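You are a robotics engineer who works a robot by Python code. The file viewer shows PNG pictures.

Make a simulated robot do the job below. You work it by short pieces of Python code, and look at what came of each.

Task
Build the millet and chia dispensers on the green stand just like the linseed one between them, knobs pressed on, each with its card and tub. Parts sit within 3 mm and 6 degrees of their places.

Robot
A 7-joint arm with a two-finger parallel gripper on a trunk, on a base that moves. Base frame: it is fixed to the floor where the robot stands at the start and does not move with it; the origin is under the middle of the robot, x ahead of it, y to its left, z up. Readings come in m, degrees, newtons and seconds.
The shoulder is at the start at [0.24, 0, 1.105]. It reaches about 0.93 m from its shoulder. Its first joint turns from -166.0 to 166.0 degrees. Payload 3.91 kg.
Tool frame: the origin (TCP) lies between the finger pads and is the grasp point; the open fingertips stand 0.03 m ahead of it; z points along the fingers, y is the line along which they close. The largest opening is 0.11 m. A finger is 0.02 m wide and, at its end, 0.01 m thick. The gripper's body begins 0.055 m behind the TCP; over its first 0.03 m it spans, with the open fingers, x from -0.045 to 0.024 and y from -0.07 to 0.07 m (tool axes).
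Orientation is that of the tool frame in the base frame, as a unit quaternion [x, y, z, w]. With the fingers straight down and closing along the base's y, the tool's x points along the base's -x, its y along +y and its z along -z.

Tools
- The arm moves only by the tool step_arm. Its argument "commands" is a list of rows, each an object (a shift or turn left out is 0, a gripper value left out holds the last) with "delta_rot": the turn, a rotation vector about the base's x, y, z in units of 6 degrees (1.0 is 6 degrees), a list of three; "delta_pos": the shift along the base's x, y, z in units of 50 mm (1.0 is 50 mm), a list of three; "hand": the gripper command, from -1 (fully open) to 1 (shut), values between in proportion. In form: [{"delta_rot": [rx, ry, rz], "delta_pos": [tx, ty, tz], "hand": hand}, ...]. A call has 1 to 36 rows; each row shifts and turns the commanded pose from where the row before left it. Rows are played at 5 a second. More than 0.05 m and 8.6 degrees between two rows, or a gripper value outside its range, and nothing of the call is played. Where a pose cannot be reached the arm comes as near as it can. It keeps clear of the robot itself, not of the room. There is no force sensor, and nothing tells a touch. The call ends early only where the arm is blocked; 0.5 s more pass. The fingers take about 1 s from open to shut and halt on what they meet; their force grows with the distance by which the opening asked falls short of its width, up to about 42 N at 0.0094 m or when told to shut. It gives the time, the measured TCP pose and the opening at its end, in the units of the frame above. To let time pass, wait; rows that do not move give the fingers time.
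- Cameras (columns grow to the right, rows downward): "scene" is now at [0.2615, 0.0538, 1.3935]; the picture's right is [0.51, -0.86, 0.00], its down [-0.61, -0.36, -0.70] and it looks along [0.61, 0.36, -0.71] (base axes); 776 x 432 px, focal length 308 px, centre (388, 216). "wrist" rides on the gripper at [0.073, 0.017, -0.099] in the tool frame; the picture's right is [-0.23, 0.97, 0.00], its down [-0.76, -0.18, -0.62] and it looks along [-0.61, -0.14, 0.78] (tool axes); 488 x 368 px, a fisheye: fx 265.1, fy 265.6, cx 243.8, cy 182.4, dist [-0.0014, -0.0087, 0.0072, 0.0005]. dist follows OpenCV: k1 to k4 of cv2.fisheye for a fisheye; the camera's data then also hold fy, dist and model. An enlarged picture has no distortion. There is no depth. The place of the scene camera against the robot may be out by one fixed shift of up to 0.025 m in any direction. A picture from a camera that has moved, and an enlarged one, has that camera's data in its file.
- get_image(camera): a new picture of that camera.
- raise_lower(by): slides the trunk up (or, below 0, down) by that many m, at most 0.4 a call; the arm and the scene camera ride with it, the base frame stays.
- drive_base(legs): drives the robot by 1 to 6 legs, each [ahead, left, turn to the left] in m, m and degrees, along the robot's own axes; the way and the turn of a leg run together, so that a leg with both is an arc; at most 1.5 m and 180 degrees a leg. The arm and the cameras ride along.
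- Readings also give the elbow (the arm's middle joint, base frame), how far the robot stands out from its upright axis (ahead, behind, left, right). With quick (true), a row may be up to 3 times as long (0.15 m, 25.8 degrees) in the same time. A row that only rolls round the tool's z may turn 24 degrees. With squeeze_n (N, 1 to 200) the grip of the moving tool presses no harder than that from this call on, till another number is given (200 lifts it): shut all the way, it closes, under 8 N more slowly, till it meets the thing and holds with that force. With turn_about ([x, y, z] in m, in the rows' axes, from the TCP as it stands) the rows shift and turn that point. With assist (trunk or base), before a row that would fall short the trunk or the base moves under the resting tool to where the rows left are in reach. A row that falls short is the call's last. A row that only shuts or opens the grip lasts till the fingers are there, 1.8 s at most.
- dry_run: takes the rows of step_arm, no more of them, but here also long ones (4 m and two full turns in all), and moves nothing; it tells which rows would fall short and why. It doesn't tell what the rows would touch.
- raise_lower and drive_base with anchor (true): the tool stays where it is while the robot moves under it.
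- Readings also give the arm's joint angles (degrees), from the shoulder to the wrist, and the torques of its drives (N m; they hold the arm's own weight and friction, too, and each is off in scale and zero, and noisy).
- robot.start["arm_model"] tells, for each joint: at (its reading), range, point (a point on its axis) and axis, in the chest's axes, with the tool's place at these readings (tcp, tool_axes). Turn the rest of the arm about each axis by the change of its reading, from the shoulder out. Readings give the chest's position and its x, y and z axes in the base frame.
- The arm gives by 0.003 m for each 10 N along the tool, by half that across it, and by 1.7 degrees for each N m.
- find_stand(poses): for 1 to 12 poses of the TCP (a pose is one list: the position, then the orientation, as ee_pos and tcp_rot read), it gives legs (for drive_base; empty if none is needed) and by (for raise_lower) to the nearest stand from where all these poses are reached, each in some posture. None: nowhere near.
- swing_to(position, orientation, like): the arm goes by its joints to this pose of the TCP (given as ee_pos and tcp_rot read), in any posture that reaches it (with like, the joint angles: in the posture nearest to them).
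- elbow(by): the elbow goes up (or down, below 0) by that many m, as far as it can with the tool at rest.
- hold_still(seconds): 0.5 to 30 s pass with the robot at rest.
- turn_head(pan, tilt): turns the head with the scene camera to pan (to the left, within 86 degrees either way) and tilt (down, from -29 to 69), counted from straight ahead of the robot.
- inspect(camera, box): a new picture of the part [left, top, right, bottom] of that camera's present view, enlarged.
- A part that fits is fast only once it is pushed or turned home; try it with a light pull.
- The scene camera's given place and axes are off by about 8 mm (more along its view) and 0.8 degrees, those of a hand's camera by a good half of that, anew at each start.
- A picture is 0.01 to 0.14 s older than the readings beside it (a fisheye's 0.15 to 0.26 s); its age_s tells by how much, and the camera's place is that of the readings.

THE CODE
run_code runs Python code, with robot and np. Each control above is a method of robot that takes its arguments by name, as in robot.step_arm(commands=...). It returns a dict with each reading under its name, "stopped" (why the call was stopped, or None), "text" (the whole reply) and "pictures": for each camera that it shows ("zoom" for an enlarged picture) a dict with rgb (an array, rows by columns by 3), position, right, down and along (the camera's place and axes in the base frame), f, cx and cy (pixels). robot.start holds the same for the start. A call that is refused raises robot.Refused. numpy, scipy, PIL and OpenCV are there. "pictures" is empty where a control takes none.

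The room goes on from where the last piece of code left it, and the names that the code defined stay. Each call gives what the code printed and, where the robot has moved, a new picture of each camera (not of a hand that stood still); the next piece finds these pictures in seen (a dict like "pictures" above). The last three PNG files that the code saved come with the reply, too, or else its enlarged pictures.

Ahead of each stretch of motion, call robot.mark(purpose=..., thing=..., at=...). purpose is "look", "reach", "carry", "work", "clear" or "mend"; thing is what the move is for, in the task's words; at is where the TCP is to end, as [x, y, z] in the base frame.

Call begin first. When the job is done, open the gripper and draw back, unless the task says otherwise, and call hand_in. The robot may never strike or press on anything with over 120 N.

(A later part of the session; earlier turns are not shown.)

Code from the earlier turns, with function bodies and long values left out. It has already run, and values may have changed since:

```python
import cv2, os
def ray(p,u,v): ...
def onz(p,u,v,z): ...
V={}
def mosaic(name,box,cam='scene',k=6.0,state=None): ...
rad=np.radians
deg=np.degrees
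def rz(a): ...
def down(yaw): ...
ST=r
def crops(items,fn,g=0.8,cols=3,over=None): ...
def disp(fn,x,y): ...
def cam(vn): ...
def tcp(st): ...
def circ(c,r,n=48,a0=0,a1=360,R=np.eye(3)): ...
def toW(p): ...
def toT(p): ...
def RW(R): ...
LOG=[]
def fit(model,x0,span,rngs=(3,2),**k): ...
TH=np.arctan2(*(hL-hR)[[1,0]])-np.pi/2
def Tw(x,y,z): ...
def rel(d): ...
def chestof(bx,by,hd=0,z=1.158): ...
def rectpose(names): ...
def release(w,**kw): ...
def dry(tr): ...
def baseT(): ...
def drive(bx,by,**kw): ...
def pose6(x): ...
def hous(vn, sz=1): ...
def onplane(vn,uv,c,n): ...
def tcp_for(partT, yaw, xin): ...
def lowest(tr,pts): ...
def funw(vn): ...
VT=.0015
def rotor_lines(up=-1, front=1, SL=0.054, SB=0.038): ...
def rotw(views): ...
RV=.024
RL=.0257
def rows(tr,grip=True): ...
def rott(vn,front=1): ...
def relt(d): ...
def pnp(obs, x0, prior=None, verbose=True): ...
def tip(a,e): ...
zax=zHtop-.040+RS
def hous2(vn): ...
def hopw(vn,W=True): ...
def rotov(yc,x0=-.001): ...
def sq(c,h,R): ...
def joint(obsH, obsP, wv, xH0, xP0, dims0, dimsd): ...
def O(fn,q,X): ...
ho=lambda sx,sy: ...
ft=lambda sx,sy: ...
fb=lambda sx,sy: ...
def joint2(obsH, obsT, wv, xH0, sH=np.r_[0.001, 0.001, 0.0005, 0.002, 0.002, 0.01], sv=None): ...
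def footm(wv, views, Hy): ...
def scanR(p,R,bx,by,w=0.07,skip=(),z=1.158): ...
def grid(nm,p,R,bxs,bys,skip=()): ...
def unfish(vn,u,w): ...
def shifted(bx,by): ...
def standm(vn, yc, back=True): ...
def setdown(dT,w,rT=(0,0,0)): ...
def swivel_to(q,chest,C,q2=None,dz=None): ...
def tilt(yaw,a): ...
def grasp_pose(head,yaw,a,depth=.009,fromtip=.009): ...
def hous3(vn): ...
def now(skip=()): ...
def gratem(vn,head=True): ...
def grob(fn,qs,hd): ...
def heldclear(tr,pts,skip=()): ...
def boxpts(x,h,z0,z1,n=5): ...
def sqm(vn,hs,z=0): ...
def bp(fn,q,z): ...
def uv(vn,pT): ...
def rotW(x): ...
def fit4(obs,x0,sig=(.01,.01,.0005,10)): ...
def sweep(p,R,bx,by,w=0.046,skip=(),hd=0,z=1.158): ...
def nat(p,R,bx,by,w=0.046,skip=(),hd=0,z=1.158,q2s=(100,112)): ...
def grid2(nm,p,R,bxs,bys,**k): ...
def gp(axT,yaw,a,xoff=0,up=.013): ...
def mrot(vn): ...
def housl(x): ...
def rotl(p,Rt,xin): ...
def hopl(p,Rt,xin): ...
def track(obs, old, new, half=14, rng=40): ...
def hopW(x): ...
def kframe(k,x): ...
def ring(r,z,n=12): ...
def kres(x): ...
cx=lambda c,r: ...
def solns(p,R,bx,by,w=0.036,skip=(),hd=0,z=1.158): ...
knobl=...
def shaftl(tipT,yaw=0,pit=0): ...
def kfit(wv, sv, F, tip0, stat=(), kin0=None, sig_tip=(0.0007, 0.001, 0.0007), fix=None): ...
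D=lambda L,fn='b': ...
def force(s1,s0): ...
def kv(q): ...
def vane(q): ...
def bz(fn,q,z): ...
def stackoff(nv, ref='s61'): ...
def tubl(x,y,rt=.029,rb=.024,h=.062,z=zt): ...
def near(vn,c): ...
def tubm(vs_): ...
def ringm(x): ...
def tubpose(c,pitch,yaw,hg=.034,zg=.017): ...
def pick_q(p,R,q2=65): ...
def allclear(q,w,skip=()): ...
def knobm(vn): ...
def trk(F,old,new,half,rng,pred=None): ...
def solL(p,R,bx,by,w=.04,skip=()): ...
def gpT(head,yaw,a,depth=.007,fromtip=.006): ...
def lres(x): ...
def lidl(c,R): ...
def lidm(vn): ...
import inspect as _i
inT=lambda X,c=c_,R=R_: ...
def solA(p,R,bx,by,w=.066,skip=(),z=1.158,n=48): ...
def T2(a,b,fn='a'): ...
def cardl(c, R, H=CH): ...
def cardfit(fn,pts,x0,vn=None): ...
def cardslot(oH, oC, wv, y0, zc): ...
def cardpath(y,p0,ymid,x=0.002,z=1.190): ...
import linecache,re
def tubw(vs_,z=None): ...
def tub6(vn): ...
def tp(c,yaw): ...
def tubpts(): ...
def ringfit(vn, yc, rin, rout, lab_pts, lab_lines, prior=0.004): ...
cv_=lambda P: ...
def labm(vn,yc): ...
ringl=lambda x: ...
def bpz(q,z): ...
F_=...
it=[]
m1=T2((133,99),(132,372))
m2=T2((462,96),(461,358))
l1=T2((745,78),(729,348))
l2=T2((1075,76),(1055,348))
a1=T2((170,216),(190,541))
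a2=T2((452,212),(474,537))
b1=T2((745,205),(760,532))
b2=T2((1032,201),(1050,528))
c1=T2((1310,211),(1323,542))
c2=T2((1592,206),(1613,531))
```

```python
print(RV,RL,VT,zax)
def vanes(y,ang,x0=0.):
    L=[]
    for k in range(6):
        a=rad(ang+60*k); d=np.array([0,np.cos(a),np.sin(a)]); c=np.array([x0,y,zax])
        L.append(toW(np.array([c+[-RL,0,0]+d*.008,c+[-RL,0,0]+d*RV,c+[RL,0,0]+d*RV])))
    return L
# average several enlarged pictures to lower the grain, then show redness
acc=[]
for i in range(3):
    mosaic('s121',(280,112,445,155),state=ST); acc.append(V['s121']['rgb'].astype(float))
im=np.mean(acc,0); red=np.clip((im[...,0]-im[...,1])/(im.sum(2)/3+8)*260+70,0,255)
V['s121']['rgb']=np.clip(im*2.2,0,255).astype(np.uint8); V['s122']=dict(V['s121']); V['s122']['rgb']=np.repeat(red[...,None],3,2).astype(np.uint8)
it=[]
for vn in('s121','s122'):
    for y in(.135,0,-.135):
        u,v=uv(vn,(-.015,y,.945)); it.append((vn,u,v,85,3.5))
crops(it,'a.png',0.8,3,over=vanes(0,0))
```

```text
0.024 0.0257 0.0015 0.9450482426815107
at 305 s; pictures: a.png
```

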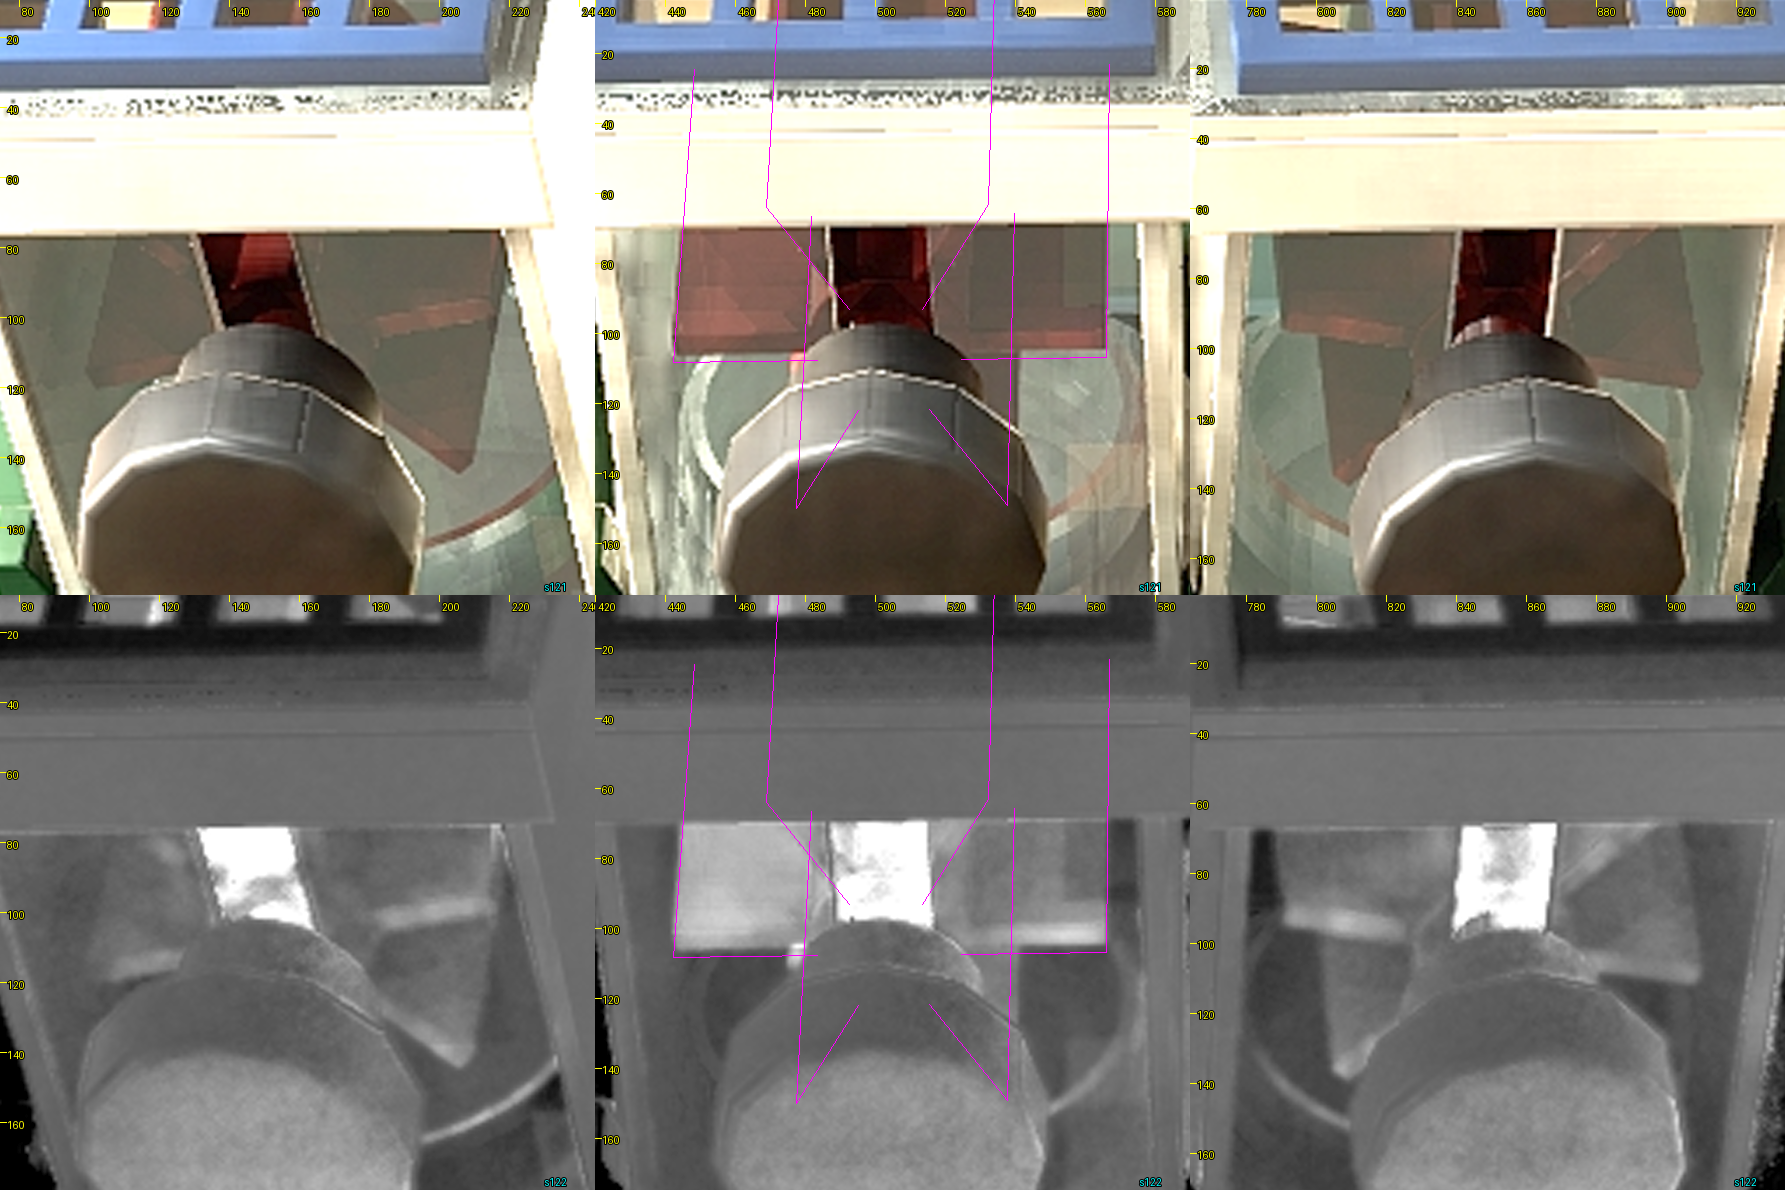

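```python
def onX(fn,q,X):
    vn,w_=disp(fn,*q); o,d=ray(cam(vn),*w_); o=toT(o); d=d@rz(TH); return o+d*(X-o[0])/d[0]
for nm,a,b in(('millet',(103,972),(493,903)),('linseed',(675,942),(1106,932)),('chia',(1285,917),(1700,974))):
    A_,B_=onX('a',a,-RL),onX('a',b,-RL); d=A_-B_
    print(nm,'left end up by deg',deg(np.arctan2(d[2],d[1])).round(1),'span',np.linalg.norm(d).round(4),'centre',((A_+B_)/2).round(4))
ks=[k for k in sorted([k for k in linecache.cache if k.startswith('code')],key=lambda k:int(k[4:])) if 163<=int(k[4:])<=176]
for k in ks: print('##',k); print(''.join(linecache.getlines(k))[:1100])
```

```text
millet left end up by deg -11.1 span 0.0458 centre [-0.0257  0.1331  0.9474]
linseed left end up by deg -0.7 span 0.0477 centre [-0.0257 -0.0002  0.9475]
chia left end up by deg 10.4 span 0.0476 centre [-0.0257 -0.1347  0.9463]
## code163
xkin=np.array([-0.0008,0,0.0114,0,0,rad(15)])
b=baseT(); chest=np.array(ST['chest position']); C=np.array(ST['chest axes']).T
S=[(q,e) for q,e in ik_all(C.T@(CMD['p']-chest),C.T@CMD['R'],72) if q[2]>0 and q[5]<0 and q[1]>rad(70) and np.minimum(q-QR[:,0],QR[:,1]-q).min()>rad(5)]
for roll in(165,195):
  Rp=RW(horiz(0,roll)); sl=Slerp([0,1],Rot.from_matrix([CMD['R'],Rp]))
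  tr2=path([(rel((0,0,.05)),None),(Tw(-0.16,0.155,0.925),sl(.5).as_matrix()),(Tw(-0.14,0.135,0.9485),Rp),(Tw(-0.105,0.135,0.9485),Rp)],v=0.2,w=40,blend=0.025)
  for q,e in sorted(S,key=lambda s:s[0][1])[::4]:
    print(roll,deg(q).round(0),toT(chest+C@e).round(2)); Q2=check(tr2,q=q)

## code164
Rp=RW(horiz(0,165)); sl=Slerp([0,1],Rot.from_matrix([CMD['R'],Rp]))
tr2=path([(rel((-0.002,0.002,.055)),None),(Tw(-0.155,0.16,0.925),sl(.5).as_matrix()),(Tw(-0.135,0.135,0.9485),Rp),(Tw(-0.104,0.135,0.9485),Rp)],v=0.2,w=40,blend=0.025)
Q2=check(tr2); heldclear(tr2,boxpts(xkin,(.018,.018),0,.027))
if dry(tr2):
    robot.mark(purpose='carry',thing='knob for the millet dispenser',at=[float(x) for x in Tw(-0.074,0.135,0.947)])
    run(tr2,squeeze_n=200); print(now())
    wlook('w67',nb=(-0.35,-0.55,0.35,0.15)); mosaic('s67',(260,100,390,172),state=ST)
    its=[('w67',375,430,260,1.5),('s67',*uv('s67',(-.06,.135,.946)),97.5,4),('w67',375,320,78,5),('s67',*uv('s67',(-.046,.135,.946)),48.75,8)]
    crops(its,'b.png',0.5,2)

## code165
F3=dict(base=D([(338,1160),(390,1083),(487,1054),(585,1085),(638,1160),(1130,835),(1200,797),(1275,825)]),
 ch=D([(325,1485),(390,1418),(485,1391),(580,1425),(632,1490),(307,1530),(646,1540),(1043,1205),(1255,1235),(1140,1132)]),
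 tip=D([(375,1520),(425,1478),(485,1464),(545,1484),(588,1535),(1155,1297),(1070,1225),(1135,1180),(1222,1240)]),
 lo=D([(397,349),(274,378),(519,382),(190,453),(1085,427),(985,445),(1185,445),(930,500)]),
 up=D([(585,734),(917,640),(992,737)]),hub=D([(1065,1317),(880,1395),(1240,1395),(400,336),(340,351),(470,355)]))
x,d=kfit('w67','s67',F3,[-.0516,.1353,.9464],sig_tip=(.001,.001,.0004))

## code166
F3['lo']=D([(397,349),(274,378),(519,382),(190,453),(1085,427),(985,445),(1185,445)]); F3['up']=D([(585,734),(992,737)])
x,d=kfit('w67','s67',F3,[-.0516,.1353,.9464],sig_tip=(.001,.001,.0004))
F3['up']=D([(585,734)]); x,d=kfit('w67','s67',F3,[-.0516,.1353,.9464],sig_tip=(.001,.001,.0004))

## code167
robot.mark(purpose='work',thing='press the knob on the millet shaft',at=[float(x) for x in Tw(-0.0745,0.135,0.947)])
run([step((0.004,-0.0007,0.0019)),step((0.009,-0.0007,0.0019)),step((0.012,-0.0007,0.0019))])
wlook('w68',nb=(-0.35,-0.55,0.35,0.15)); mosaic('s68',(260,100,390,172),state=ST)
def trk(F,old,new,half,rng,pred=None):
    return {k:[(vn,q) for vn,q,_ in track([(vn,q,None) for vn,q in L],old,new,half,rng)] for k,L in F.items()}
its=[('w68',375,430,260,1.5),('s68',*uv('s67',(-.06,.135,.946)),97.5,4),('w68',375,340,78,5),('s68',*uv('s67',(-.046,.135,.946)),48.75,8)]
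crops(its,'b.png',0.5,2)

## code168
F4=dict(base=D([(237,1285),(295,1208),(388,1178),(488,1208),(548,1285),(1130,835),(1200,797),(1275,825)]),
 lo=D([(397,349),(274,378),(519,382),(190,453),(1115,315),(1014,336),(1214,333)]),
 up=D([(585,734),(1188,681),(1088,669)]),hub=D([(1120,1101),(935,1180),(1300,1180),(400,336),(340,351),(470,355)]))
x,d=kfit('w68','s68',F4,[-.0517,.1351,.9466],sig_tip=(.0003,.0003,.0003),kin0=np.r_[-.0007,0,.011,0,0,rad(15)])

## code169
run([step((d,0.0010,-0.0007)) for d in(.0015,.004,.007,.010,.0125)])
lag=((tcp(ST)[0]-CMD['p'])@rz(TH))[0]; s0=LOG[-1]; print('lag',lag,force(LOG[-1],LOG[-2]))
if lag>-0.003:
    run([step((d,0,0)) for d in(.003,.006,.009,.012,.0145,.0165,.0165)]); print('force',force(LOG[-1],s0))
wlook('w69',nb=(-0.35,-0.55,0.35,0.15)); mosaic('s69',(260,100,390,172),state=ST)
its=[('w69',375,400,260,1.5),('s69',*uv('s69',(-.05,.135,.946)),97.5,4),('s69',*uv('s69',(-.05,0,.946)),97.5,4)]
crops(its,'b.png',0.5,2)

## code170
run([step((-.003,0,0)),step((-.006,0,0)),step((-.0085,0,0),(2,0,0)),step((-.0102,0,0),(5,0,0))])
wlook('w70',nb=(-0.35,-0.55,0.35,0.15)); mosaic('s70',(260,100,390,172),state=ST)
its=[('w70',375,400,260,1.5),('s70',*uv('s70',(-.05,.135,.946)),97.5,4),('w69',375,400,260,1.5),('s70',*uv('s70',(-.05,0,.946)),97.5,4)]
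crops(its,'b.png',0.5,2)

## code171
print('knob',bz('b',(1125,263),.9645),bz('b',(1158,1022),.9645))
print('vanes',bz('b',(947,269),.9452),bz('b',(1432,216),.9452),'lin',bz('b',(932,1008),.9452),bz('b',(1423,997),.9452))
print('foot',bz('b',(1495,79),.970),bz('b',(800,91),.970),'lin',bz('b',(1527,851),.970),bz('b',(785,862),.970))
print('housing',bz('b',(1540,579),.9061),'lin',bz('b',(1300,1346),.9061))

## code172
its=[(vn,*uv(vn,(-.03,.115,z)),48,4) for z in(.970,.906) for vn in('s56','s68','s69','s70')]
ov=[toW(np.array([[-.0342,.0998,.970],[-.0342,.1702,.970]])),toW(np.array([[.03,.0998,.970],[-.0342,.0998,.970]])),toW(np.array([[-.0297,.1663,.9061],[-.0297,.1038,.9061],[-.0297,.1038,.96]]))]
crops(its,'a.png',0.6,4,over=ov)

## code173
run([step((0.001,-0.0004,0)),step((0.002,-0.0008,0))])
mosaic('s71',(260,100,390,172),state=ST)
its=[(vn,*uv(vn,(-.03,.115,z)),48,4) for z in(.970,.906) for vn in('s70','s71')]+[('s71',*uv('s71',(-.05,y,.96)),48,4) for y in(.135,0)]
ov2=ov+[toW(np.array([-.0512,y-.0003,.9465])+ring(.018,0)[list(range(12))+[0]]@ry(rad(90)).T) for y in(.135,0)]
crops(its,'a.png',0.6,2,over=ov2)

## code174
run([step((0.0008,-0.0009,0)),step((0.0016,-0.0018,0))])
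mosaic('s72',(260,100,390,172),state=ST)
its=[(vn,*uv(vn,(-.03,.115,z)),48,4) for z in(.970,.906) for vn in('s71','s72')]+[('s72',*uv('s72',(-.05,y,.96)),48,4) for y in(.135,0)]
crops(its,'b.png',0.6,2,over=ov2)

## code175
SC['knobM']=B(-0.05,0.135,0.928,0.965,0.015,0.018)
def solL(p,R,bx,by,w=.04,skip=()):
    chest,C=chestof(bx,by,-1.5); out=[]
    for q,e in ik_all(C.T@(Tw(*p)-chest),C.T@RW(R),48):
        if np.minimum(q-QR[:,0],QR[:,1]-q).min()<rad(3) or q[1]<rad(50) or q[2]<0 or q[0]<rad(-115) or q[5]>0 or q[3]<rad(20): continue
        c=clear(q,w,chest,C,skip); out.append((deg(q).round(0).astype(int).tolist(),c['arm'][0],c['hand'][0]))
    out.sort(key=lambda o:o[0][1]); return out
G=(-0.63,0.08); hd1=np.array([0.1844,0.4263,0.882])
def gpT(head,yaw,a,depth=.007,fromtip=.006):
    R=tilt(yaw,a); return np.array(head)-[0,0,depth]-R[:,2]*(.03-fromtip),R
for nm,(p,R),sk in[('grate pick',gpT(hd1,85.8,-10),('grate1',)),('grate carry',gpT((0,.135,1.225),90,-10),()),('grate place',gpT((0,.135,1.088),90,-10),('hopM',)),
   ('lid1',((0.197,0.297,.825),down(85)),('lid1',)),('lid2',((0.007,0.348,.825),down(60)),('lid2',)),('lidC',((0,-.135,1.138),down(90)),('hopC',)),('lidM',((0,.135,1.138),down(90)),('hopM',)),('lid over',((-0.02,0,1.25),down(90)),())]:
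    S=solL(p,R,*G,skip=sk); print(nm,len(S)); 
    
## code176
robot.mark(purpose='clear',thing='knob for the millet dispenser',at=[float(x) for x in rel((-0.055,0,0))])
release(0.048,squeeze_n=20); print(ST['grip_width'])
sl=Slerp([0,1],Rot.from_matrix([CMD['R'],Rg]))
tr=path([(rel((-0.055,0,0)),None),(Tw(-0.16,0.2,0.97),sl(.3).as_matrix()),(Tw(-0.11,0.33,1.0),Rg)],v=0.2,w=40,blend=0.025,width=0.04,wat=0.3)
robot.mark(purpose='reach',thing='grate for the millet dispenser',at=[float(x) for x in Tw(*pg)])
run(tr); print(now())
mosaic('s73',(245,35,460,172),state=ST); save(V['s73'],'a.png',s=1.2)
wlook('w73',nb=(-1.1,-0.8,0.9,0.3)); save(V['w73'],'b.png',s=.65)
at 305 s; pictures: none, as the robot has not moved
```

```python
def redv(vn):
    im=cv2.GaussianBlur(V[vn]['rgb'].astype(float),(0,0),.8); red=np.clip((im[...,0]-im[...,1])/(im.sum(2)/3+8)*300+70,0,255)
    V[vn+'r']=dict(V[vn]); V[vn+'r']['rgb']=np.repeat(red[...,None],3,2).astype(np.uint8); return vn+'r'
it=[]
for y in(-.135,.135):
    for vn in('s62','s72','s73','s83','s86','s120'):
        if vn not in V: print('no',vn); vn='s120'
        r_=redv(vn); u,v=uv(vn,(-.02,y,.945)); k=np.linalg.norm(uv(vn,(-.02,y+.032,.945))-np.array([u,v])); it.append((r_,u,v,k,150/k))
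crops(it,'a.png',1.,6)
print({vn:V[vn]['state'].get('time',V[vn]['state'].get('t')) for vn in('s62','s72','s73','s83','s86','s120') if vn in V})
it=[]
for y in(.135,0,-.135):
    u,v=uv('s120',(-.058,y,.9465)); it.append(('s120',u,v,62,4.8))
crops(it,'b.png',0.4,3)
```

```text
{'s62': 178.5, 's72': 200.9, 's73': 206.0, 's83': 234.4, 's86': 247.3, 's120': 304.8}
at 305 s; pictures: a.png, b.png
```

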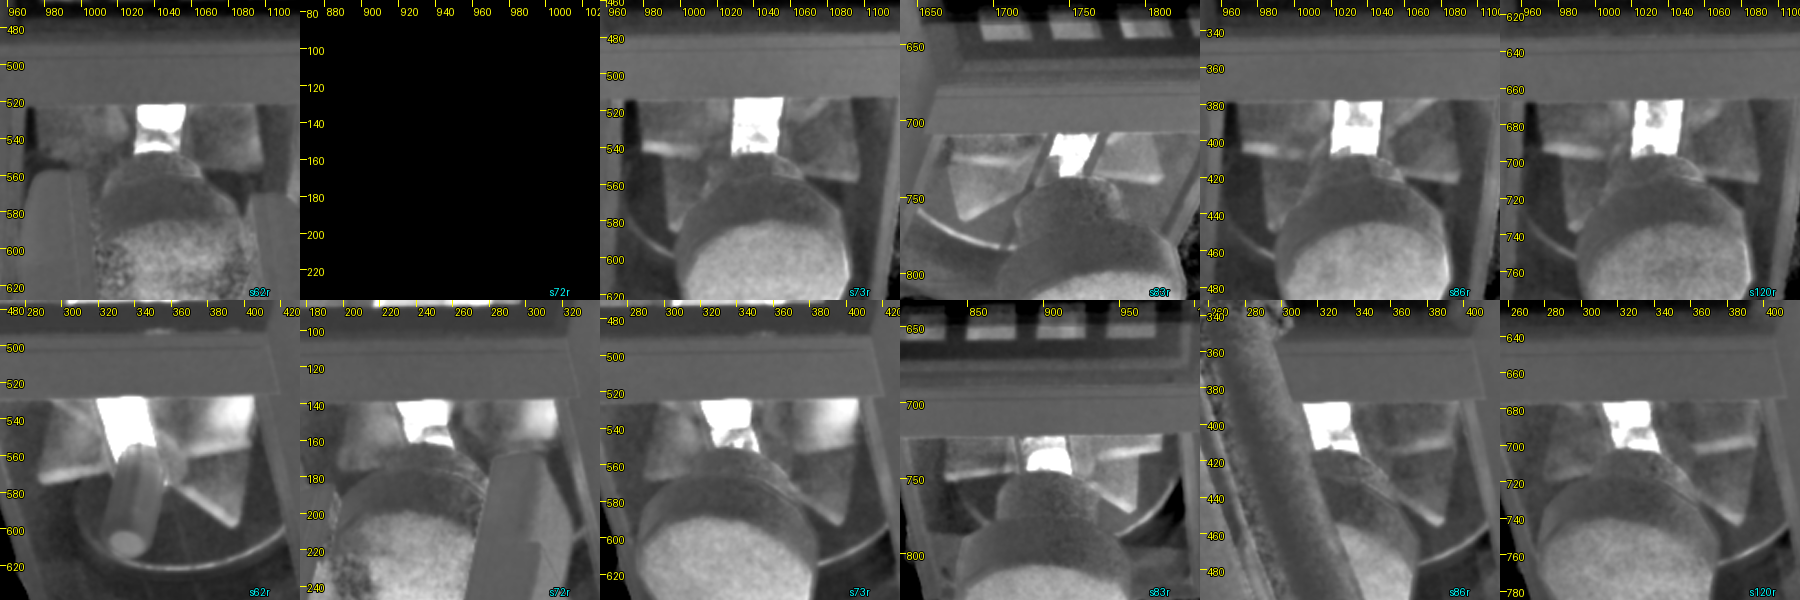

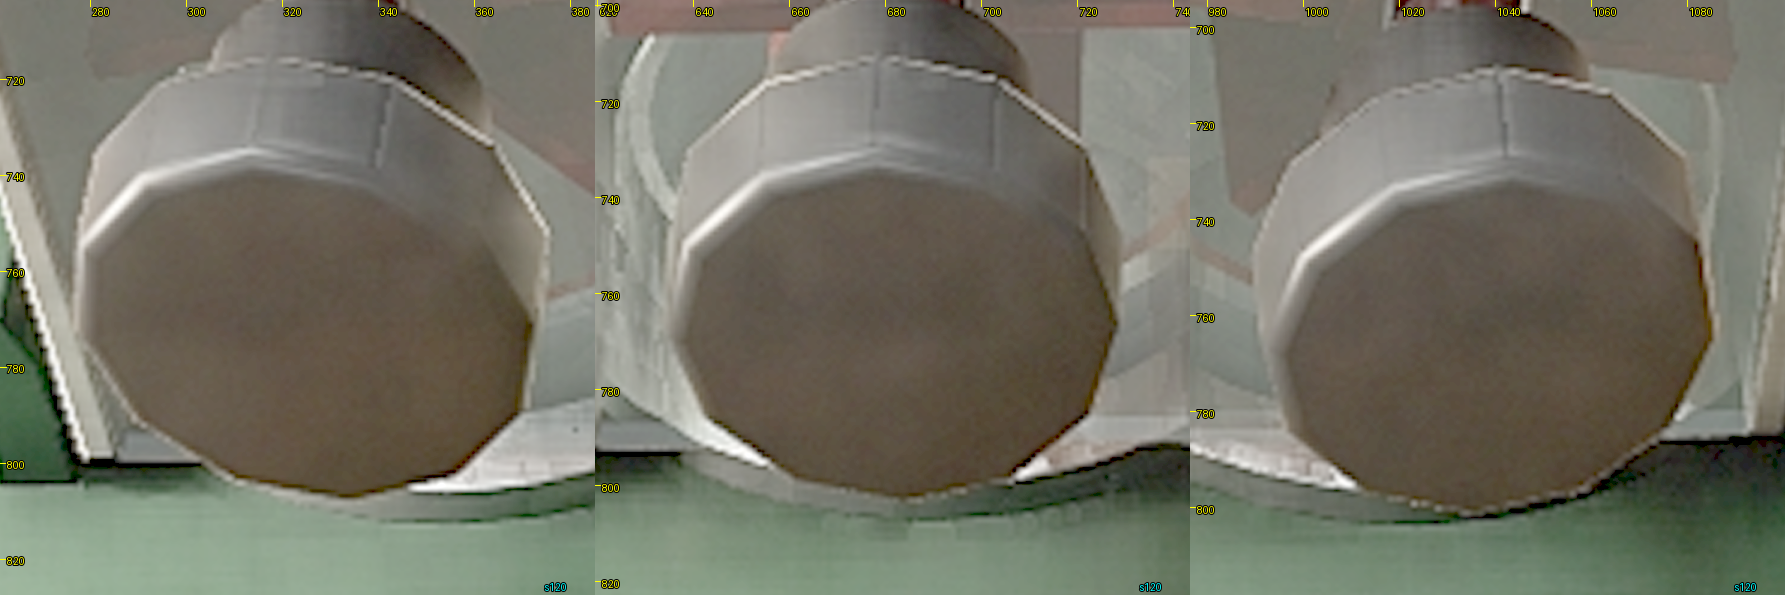

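```python
KX=-0.0635
for nm,t,b in(('millet',(252,150),(350,497)),('linseed',(878,150),(905,496)),('chia',(1508,160),(1470,513))):
    A_,B_=onX('b',t,KX),onX('b',b,KX); d=A_-B_
    print(nm,'left end up by deg',deg(np.arctan2(-d[1],d[2])).round(1),'span',np.linalg.norm(d).round(4),'centre',((A_+B_)/2).round(4))
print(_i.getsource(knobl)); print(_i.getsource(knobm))
ks=[k for k in sorted([k for k in linecache.cache if k.startswith('code')],key=lambda k:int(k[4:])) if 152<=int(k[4:])<=157]
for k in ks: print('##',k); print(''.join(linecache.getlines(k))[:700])
for s in LOG:
    if 170<s['time']<207: 
        p_,R_=tcp(s); print(s['time'],toT(p_).round(4),round(s['grip_width'],4),deg(np.arctan2(*( (rz(-TH)@R_)[[1,2],0]))).round(1),np.round(s['joint angles']).astype(int))
```

```text
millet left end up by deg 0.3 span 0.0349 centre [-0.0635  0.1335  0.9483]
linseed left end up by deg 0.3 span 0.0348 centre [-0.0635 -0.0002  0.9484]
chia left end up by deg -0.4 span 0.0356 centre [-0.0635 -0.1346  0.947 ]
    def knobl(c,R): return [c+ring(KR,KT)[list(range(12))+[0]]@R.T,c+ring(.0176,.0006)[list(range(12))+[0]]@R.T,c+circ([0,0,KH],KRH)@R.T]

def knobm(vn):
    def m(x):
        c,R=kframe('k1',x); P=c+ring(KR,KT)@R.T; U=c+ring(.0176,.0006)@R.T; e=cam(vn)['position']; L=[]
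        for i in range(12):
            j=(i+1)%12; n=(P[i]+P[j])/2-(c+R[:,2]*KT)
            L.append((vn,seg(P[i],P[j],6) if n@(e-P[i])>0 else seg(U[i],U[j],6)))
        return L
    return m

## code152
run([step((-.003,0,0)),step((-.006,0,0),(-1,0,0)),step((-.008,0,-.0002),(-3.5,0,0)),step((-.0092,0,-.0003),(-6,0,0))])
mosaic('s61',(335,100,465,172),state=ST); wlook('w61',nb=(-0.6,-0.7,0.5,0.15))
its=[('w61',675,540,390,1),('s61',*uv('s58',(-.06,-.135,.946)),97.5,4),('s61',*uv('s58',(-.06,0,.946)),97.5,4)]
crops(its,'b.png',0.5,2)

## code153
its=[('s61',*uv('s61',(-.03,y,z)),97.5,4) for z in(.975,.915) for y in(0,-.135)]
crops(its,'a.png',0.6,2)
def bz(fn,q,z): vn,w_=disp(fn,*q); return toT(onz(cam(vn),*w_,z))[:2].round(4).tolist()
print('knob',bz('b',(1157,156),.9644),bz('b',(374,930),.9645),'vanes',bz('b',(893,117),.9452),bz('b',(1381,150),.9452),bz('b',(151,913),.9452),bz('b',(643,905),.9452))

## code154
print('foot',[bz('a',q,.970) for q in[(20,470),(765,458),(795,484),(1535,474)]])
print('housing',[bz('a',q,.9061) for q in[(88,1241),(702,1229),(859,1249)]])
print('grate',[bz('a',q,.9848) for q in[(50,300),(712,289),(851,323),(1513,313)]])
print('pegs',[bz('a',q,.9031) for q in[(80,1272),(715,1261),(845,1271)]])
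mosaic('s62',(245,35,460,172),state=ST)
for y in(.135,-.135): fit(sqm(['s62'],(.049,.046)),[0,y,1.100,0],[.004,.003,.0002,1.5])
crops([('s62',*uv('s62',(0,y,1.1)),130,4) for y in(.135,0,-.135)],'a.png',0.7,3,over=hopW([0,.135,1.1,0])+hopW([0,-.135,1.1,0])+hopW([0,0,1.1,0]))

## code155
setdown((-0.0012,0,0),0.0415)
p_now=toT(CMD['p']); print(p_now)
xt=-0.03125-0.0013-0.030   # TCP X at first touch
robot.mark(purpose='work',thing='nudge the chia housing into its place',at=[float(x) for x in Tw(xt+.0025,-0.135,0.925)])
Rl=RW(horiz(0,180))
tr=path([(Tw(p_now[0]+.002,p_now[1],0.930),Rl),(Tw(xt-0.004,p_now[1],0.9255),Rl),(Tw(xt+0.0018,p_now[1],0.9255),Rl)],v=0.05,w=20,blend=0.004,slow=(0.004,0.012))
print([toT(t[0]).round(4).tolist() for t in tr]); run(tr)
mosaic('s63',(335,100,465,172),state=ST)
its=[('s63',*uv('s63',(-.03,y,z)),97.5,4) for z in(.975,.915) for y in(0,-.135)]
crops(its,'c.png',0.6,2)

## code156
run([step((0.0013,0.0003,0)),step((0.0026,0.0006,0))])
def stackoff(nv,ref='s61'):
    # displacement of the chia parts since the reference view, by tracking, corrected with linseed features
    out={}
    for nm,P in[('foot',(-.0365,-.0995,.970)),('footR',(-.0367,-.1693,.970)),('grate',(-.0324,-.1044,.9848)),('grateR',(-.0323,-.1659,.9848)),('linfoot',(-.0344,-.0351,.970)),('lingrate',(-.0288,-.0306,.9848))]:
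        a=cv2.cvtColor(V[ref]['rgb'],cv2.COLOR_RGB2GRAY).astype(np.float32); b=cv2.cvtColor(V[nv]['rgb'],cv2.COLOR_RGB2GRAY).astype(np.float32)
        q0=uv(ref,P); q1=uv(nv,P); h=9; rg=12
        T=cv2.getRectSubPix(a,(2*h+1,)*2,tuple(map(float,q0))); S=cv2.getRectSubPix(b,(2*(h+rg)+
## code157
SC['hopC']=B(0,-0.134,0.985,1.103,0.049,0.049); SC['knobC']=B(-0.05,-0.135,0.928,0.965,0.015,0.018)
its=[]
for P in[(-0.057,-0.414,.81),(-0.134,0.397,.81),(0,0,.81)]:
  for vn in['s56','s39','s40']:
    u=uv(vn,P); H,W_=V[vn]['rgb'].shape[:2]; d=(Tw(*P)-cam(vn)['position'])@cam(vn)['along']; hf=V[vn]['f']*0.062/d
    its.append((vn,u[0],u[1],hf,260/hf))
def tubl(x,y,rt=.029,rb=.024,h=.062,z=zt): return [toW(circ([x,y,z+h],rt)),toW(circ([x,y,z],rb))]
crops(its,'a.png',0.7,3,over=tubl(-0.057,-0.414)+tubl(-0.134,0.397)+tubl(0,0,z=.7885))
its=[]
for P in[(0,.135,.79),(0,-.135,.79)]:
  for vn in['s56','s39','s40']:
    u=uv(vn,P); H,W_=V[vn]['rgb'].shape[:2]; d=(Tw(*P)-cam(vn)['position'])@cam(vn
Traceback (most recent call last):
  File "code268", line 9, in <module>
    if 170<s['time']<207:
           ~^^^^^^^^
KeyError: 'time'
at 305 s; pictures: none, as the robot has not moved
```

```python
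it=[];ov=[]
for y in(.135,0,-.135):
    u,v=uv('s120',(0,y,.81)); it.append(('s120',u,v,100,2.9)); ov+=tubl(0,y,.0288,.0243,.058,.788)
for y in(.135,0,-.135):
    u,v=uv('s120',(0,y,1.132)); it.append(('s120',u,v,165,290/165)); ov+=cardl(Tw(0.0005,y,1.1593),RW(down(-90)))[:1]
crops(it,'a.png',0.6,3,over=ov)
print(now(), ST['grip_width'])
```

```text
{'finger': (0.109, 'finger', 'knobM'), 'hand': (0.154, 'body', 'table'), 'arm': (0.197, 'flange', 'table')} 0.0998
at 305 s; pictures: a.png
```

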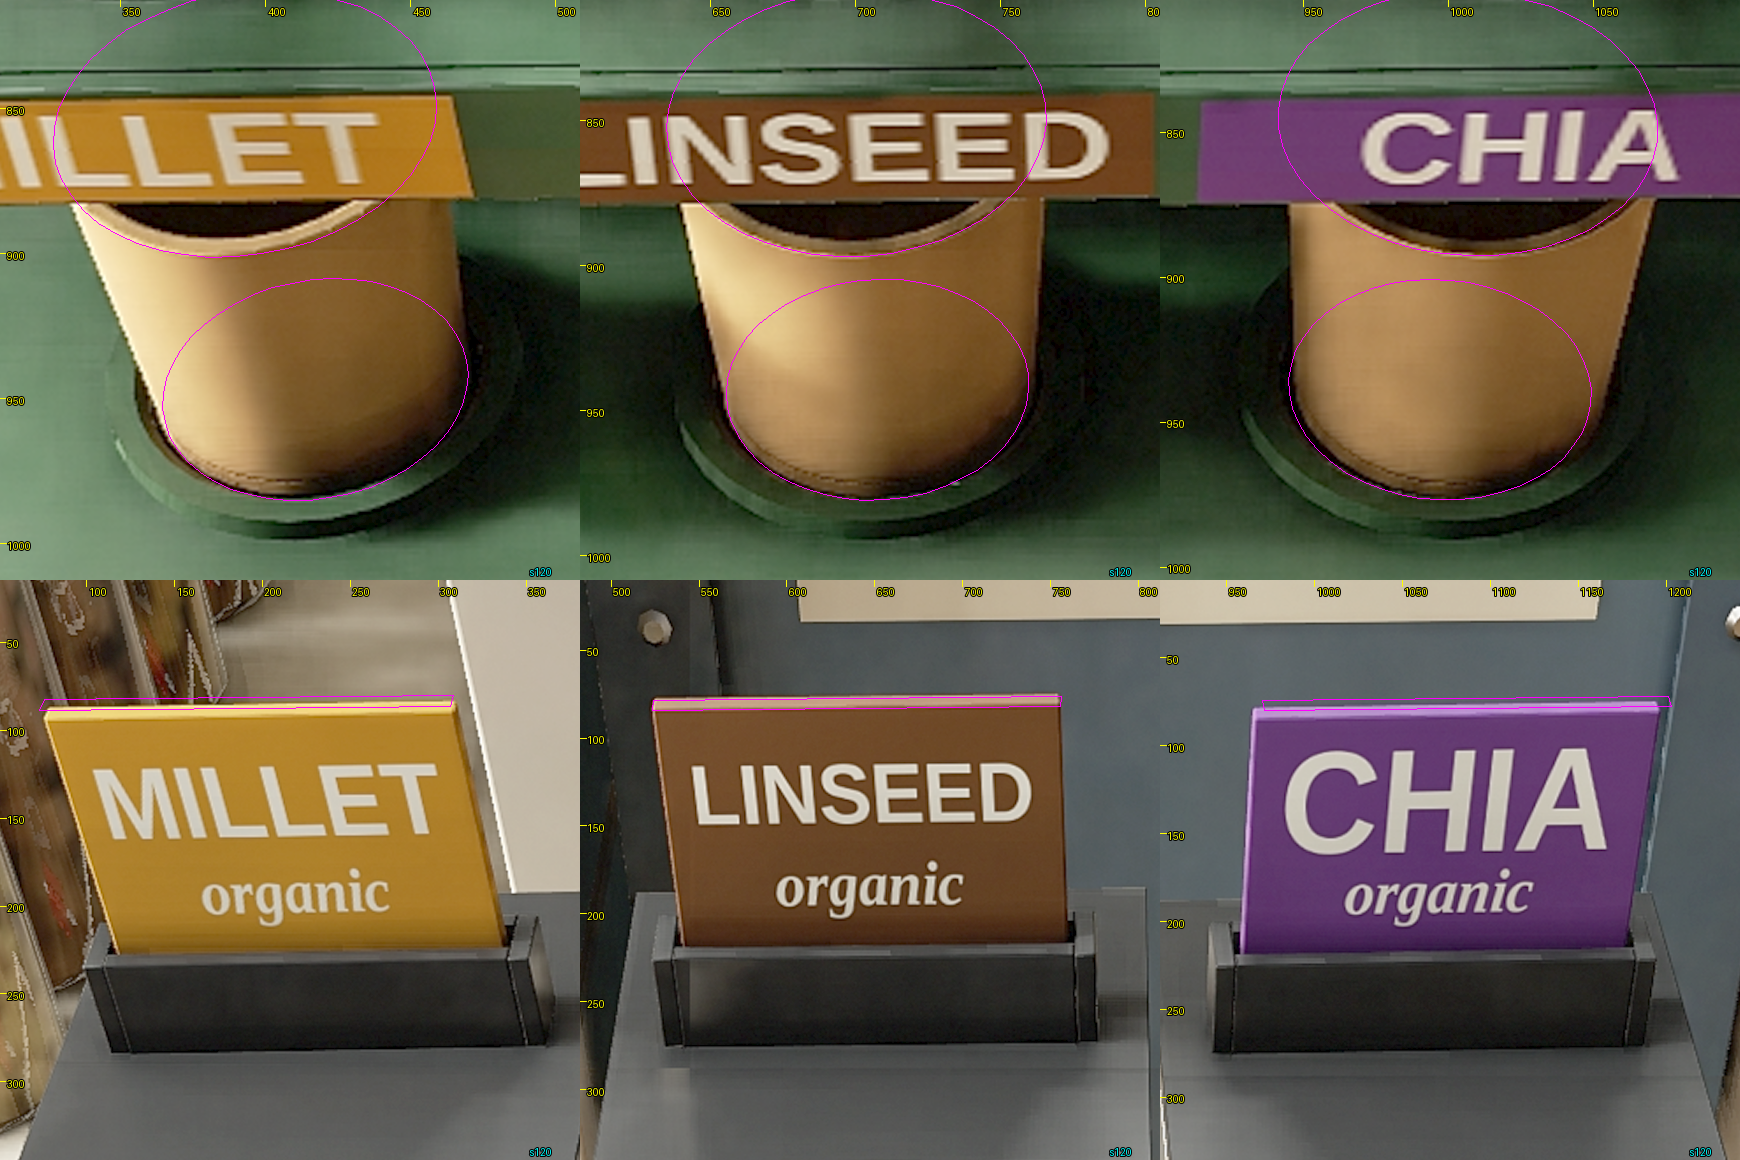

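Request:
hand_in()

```text
Handed in.
```

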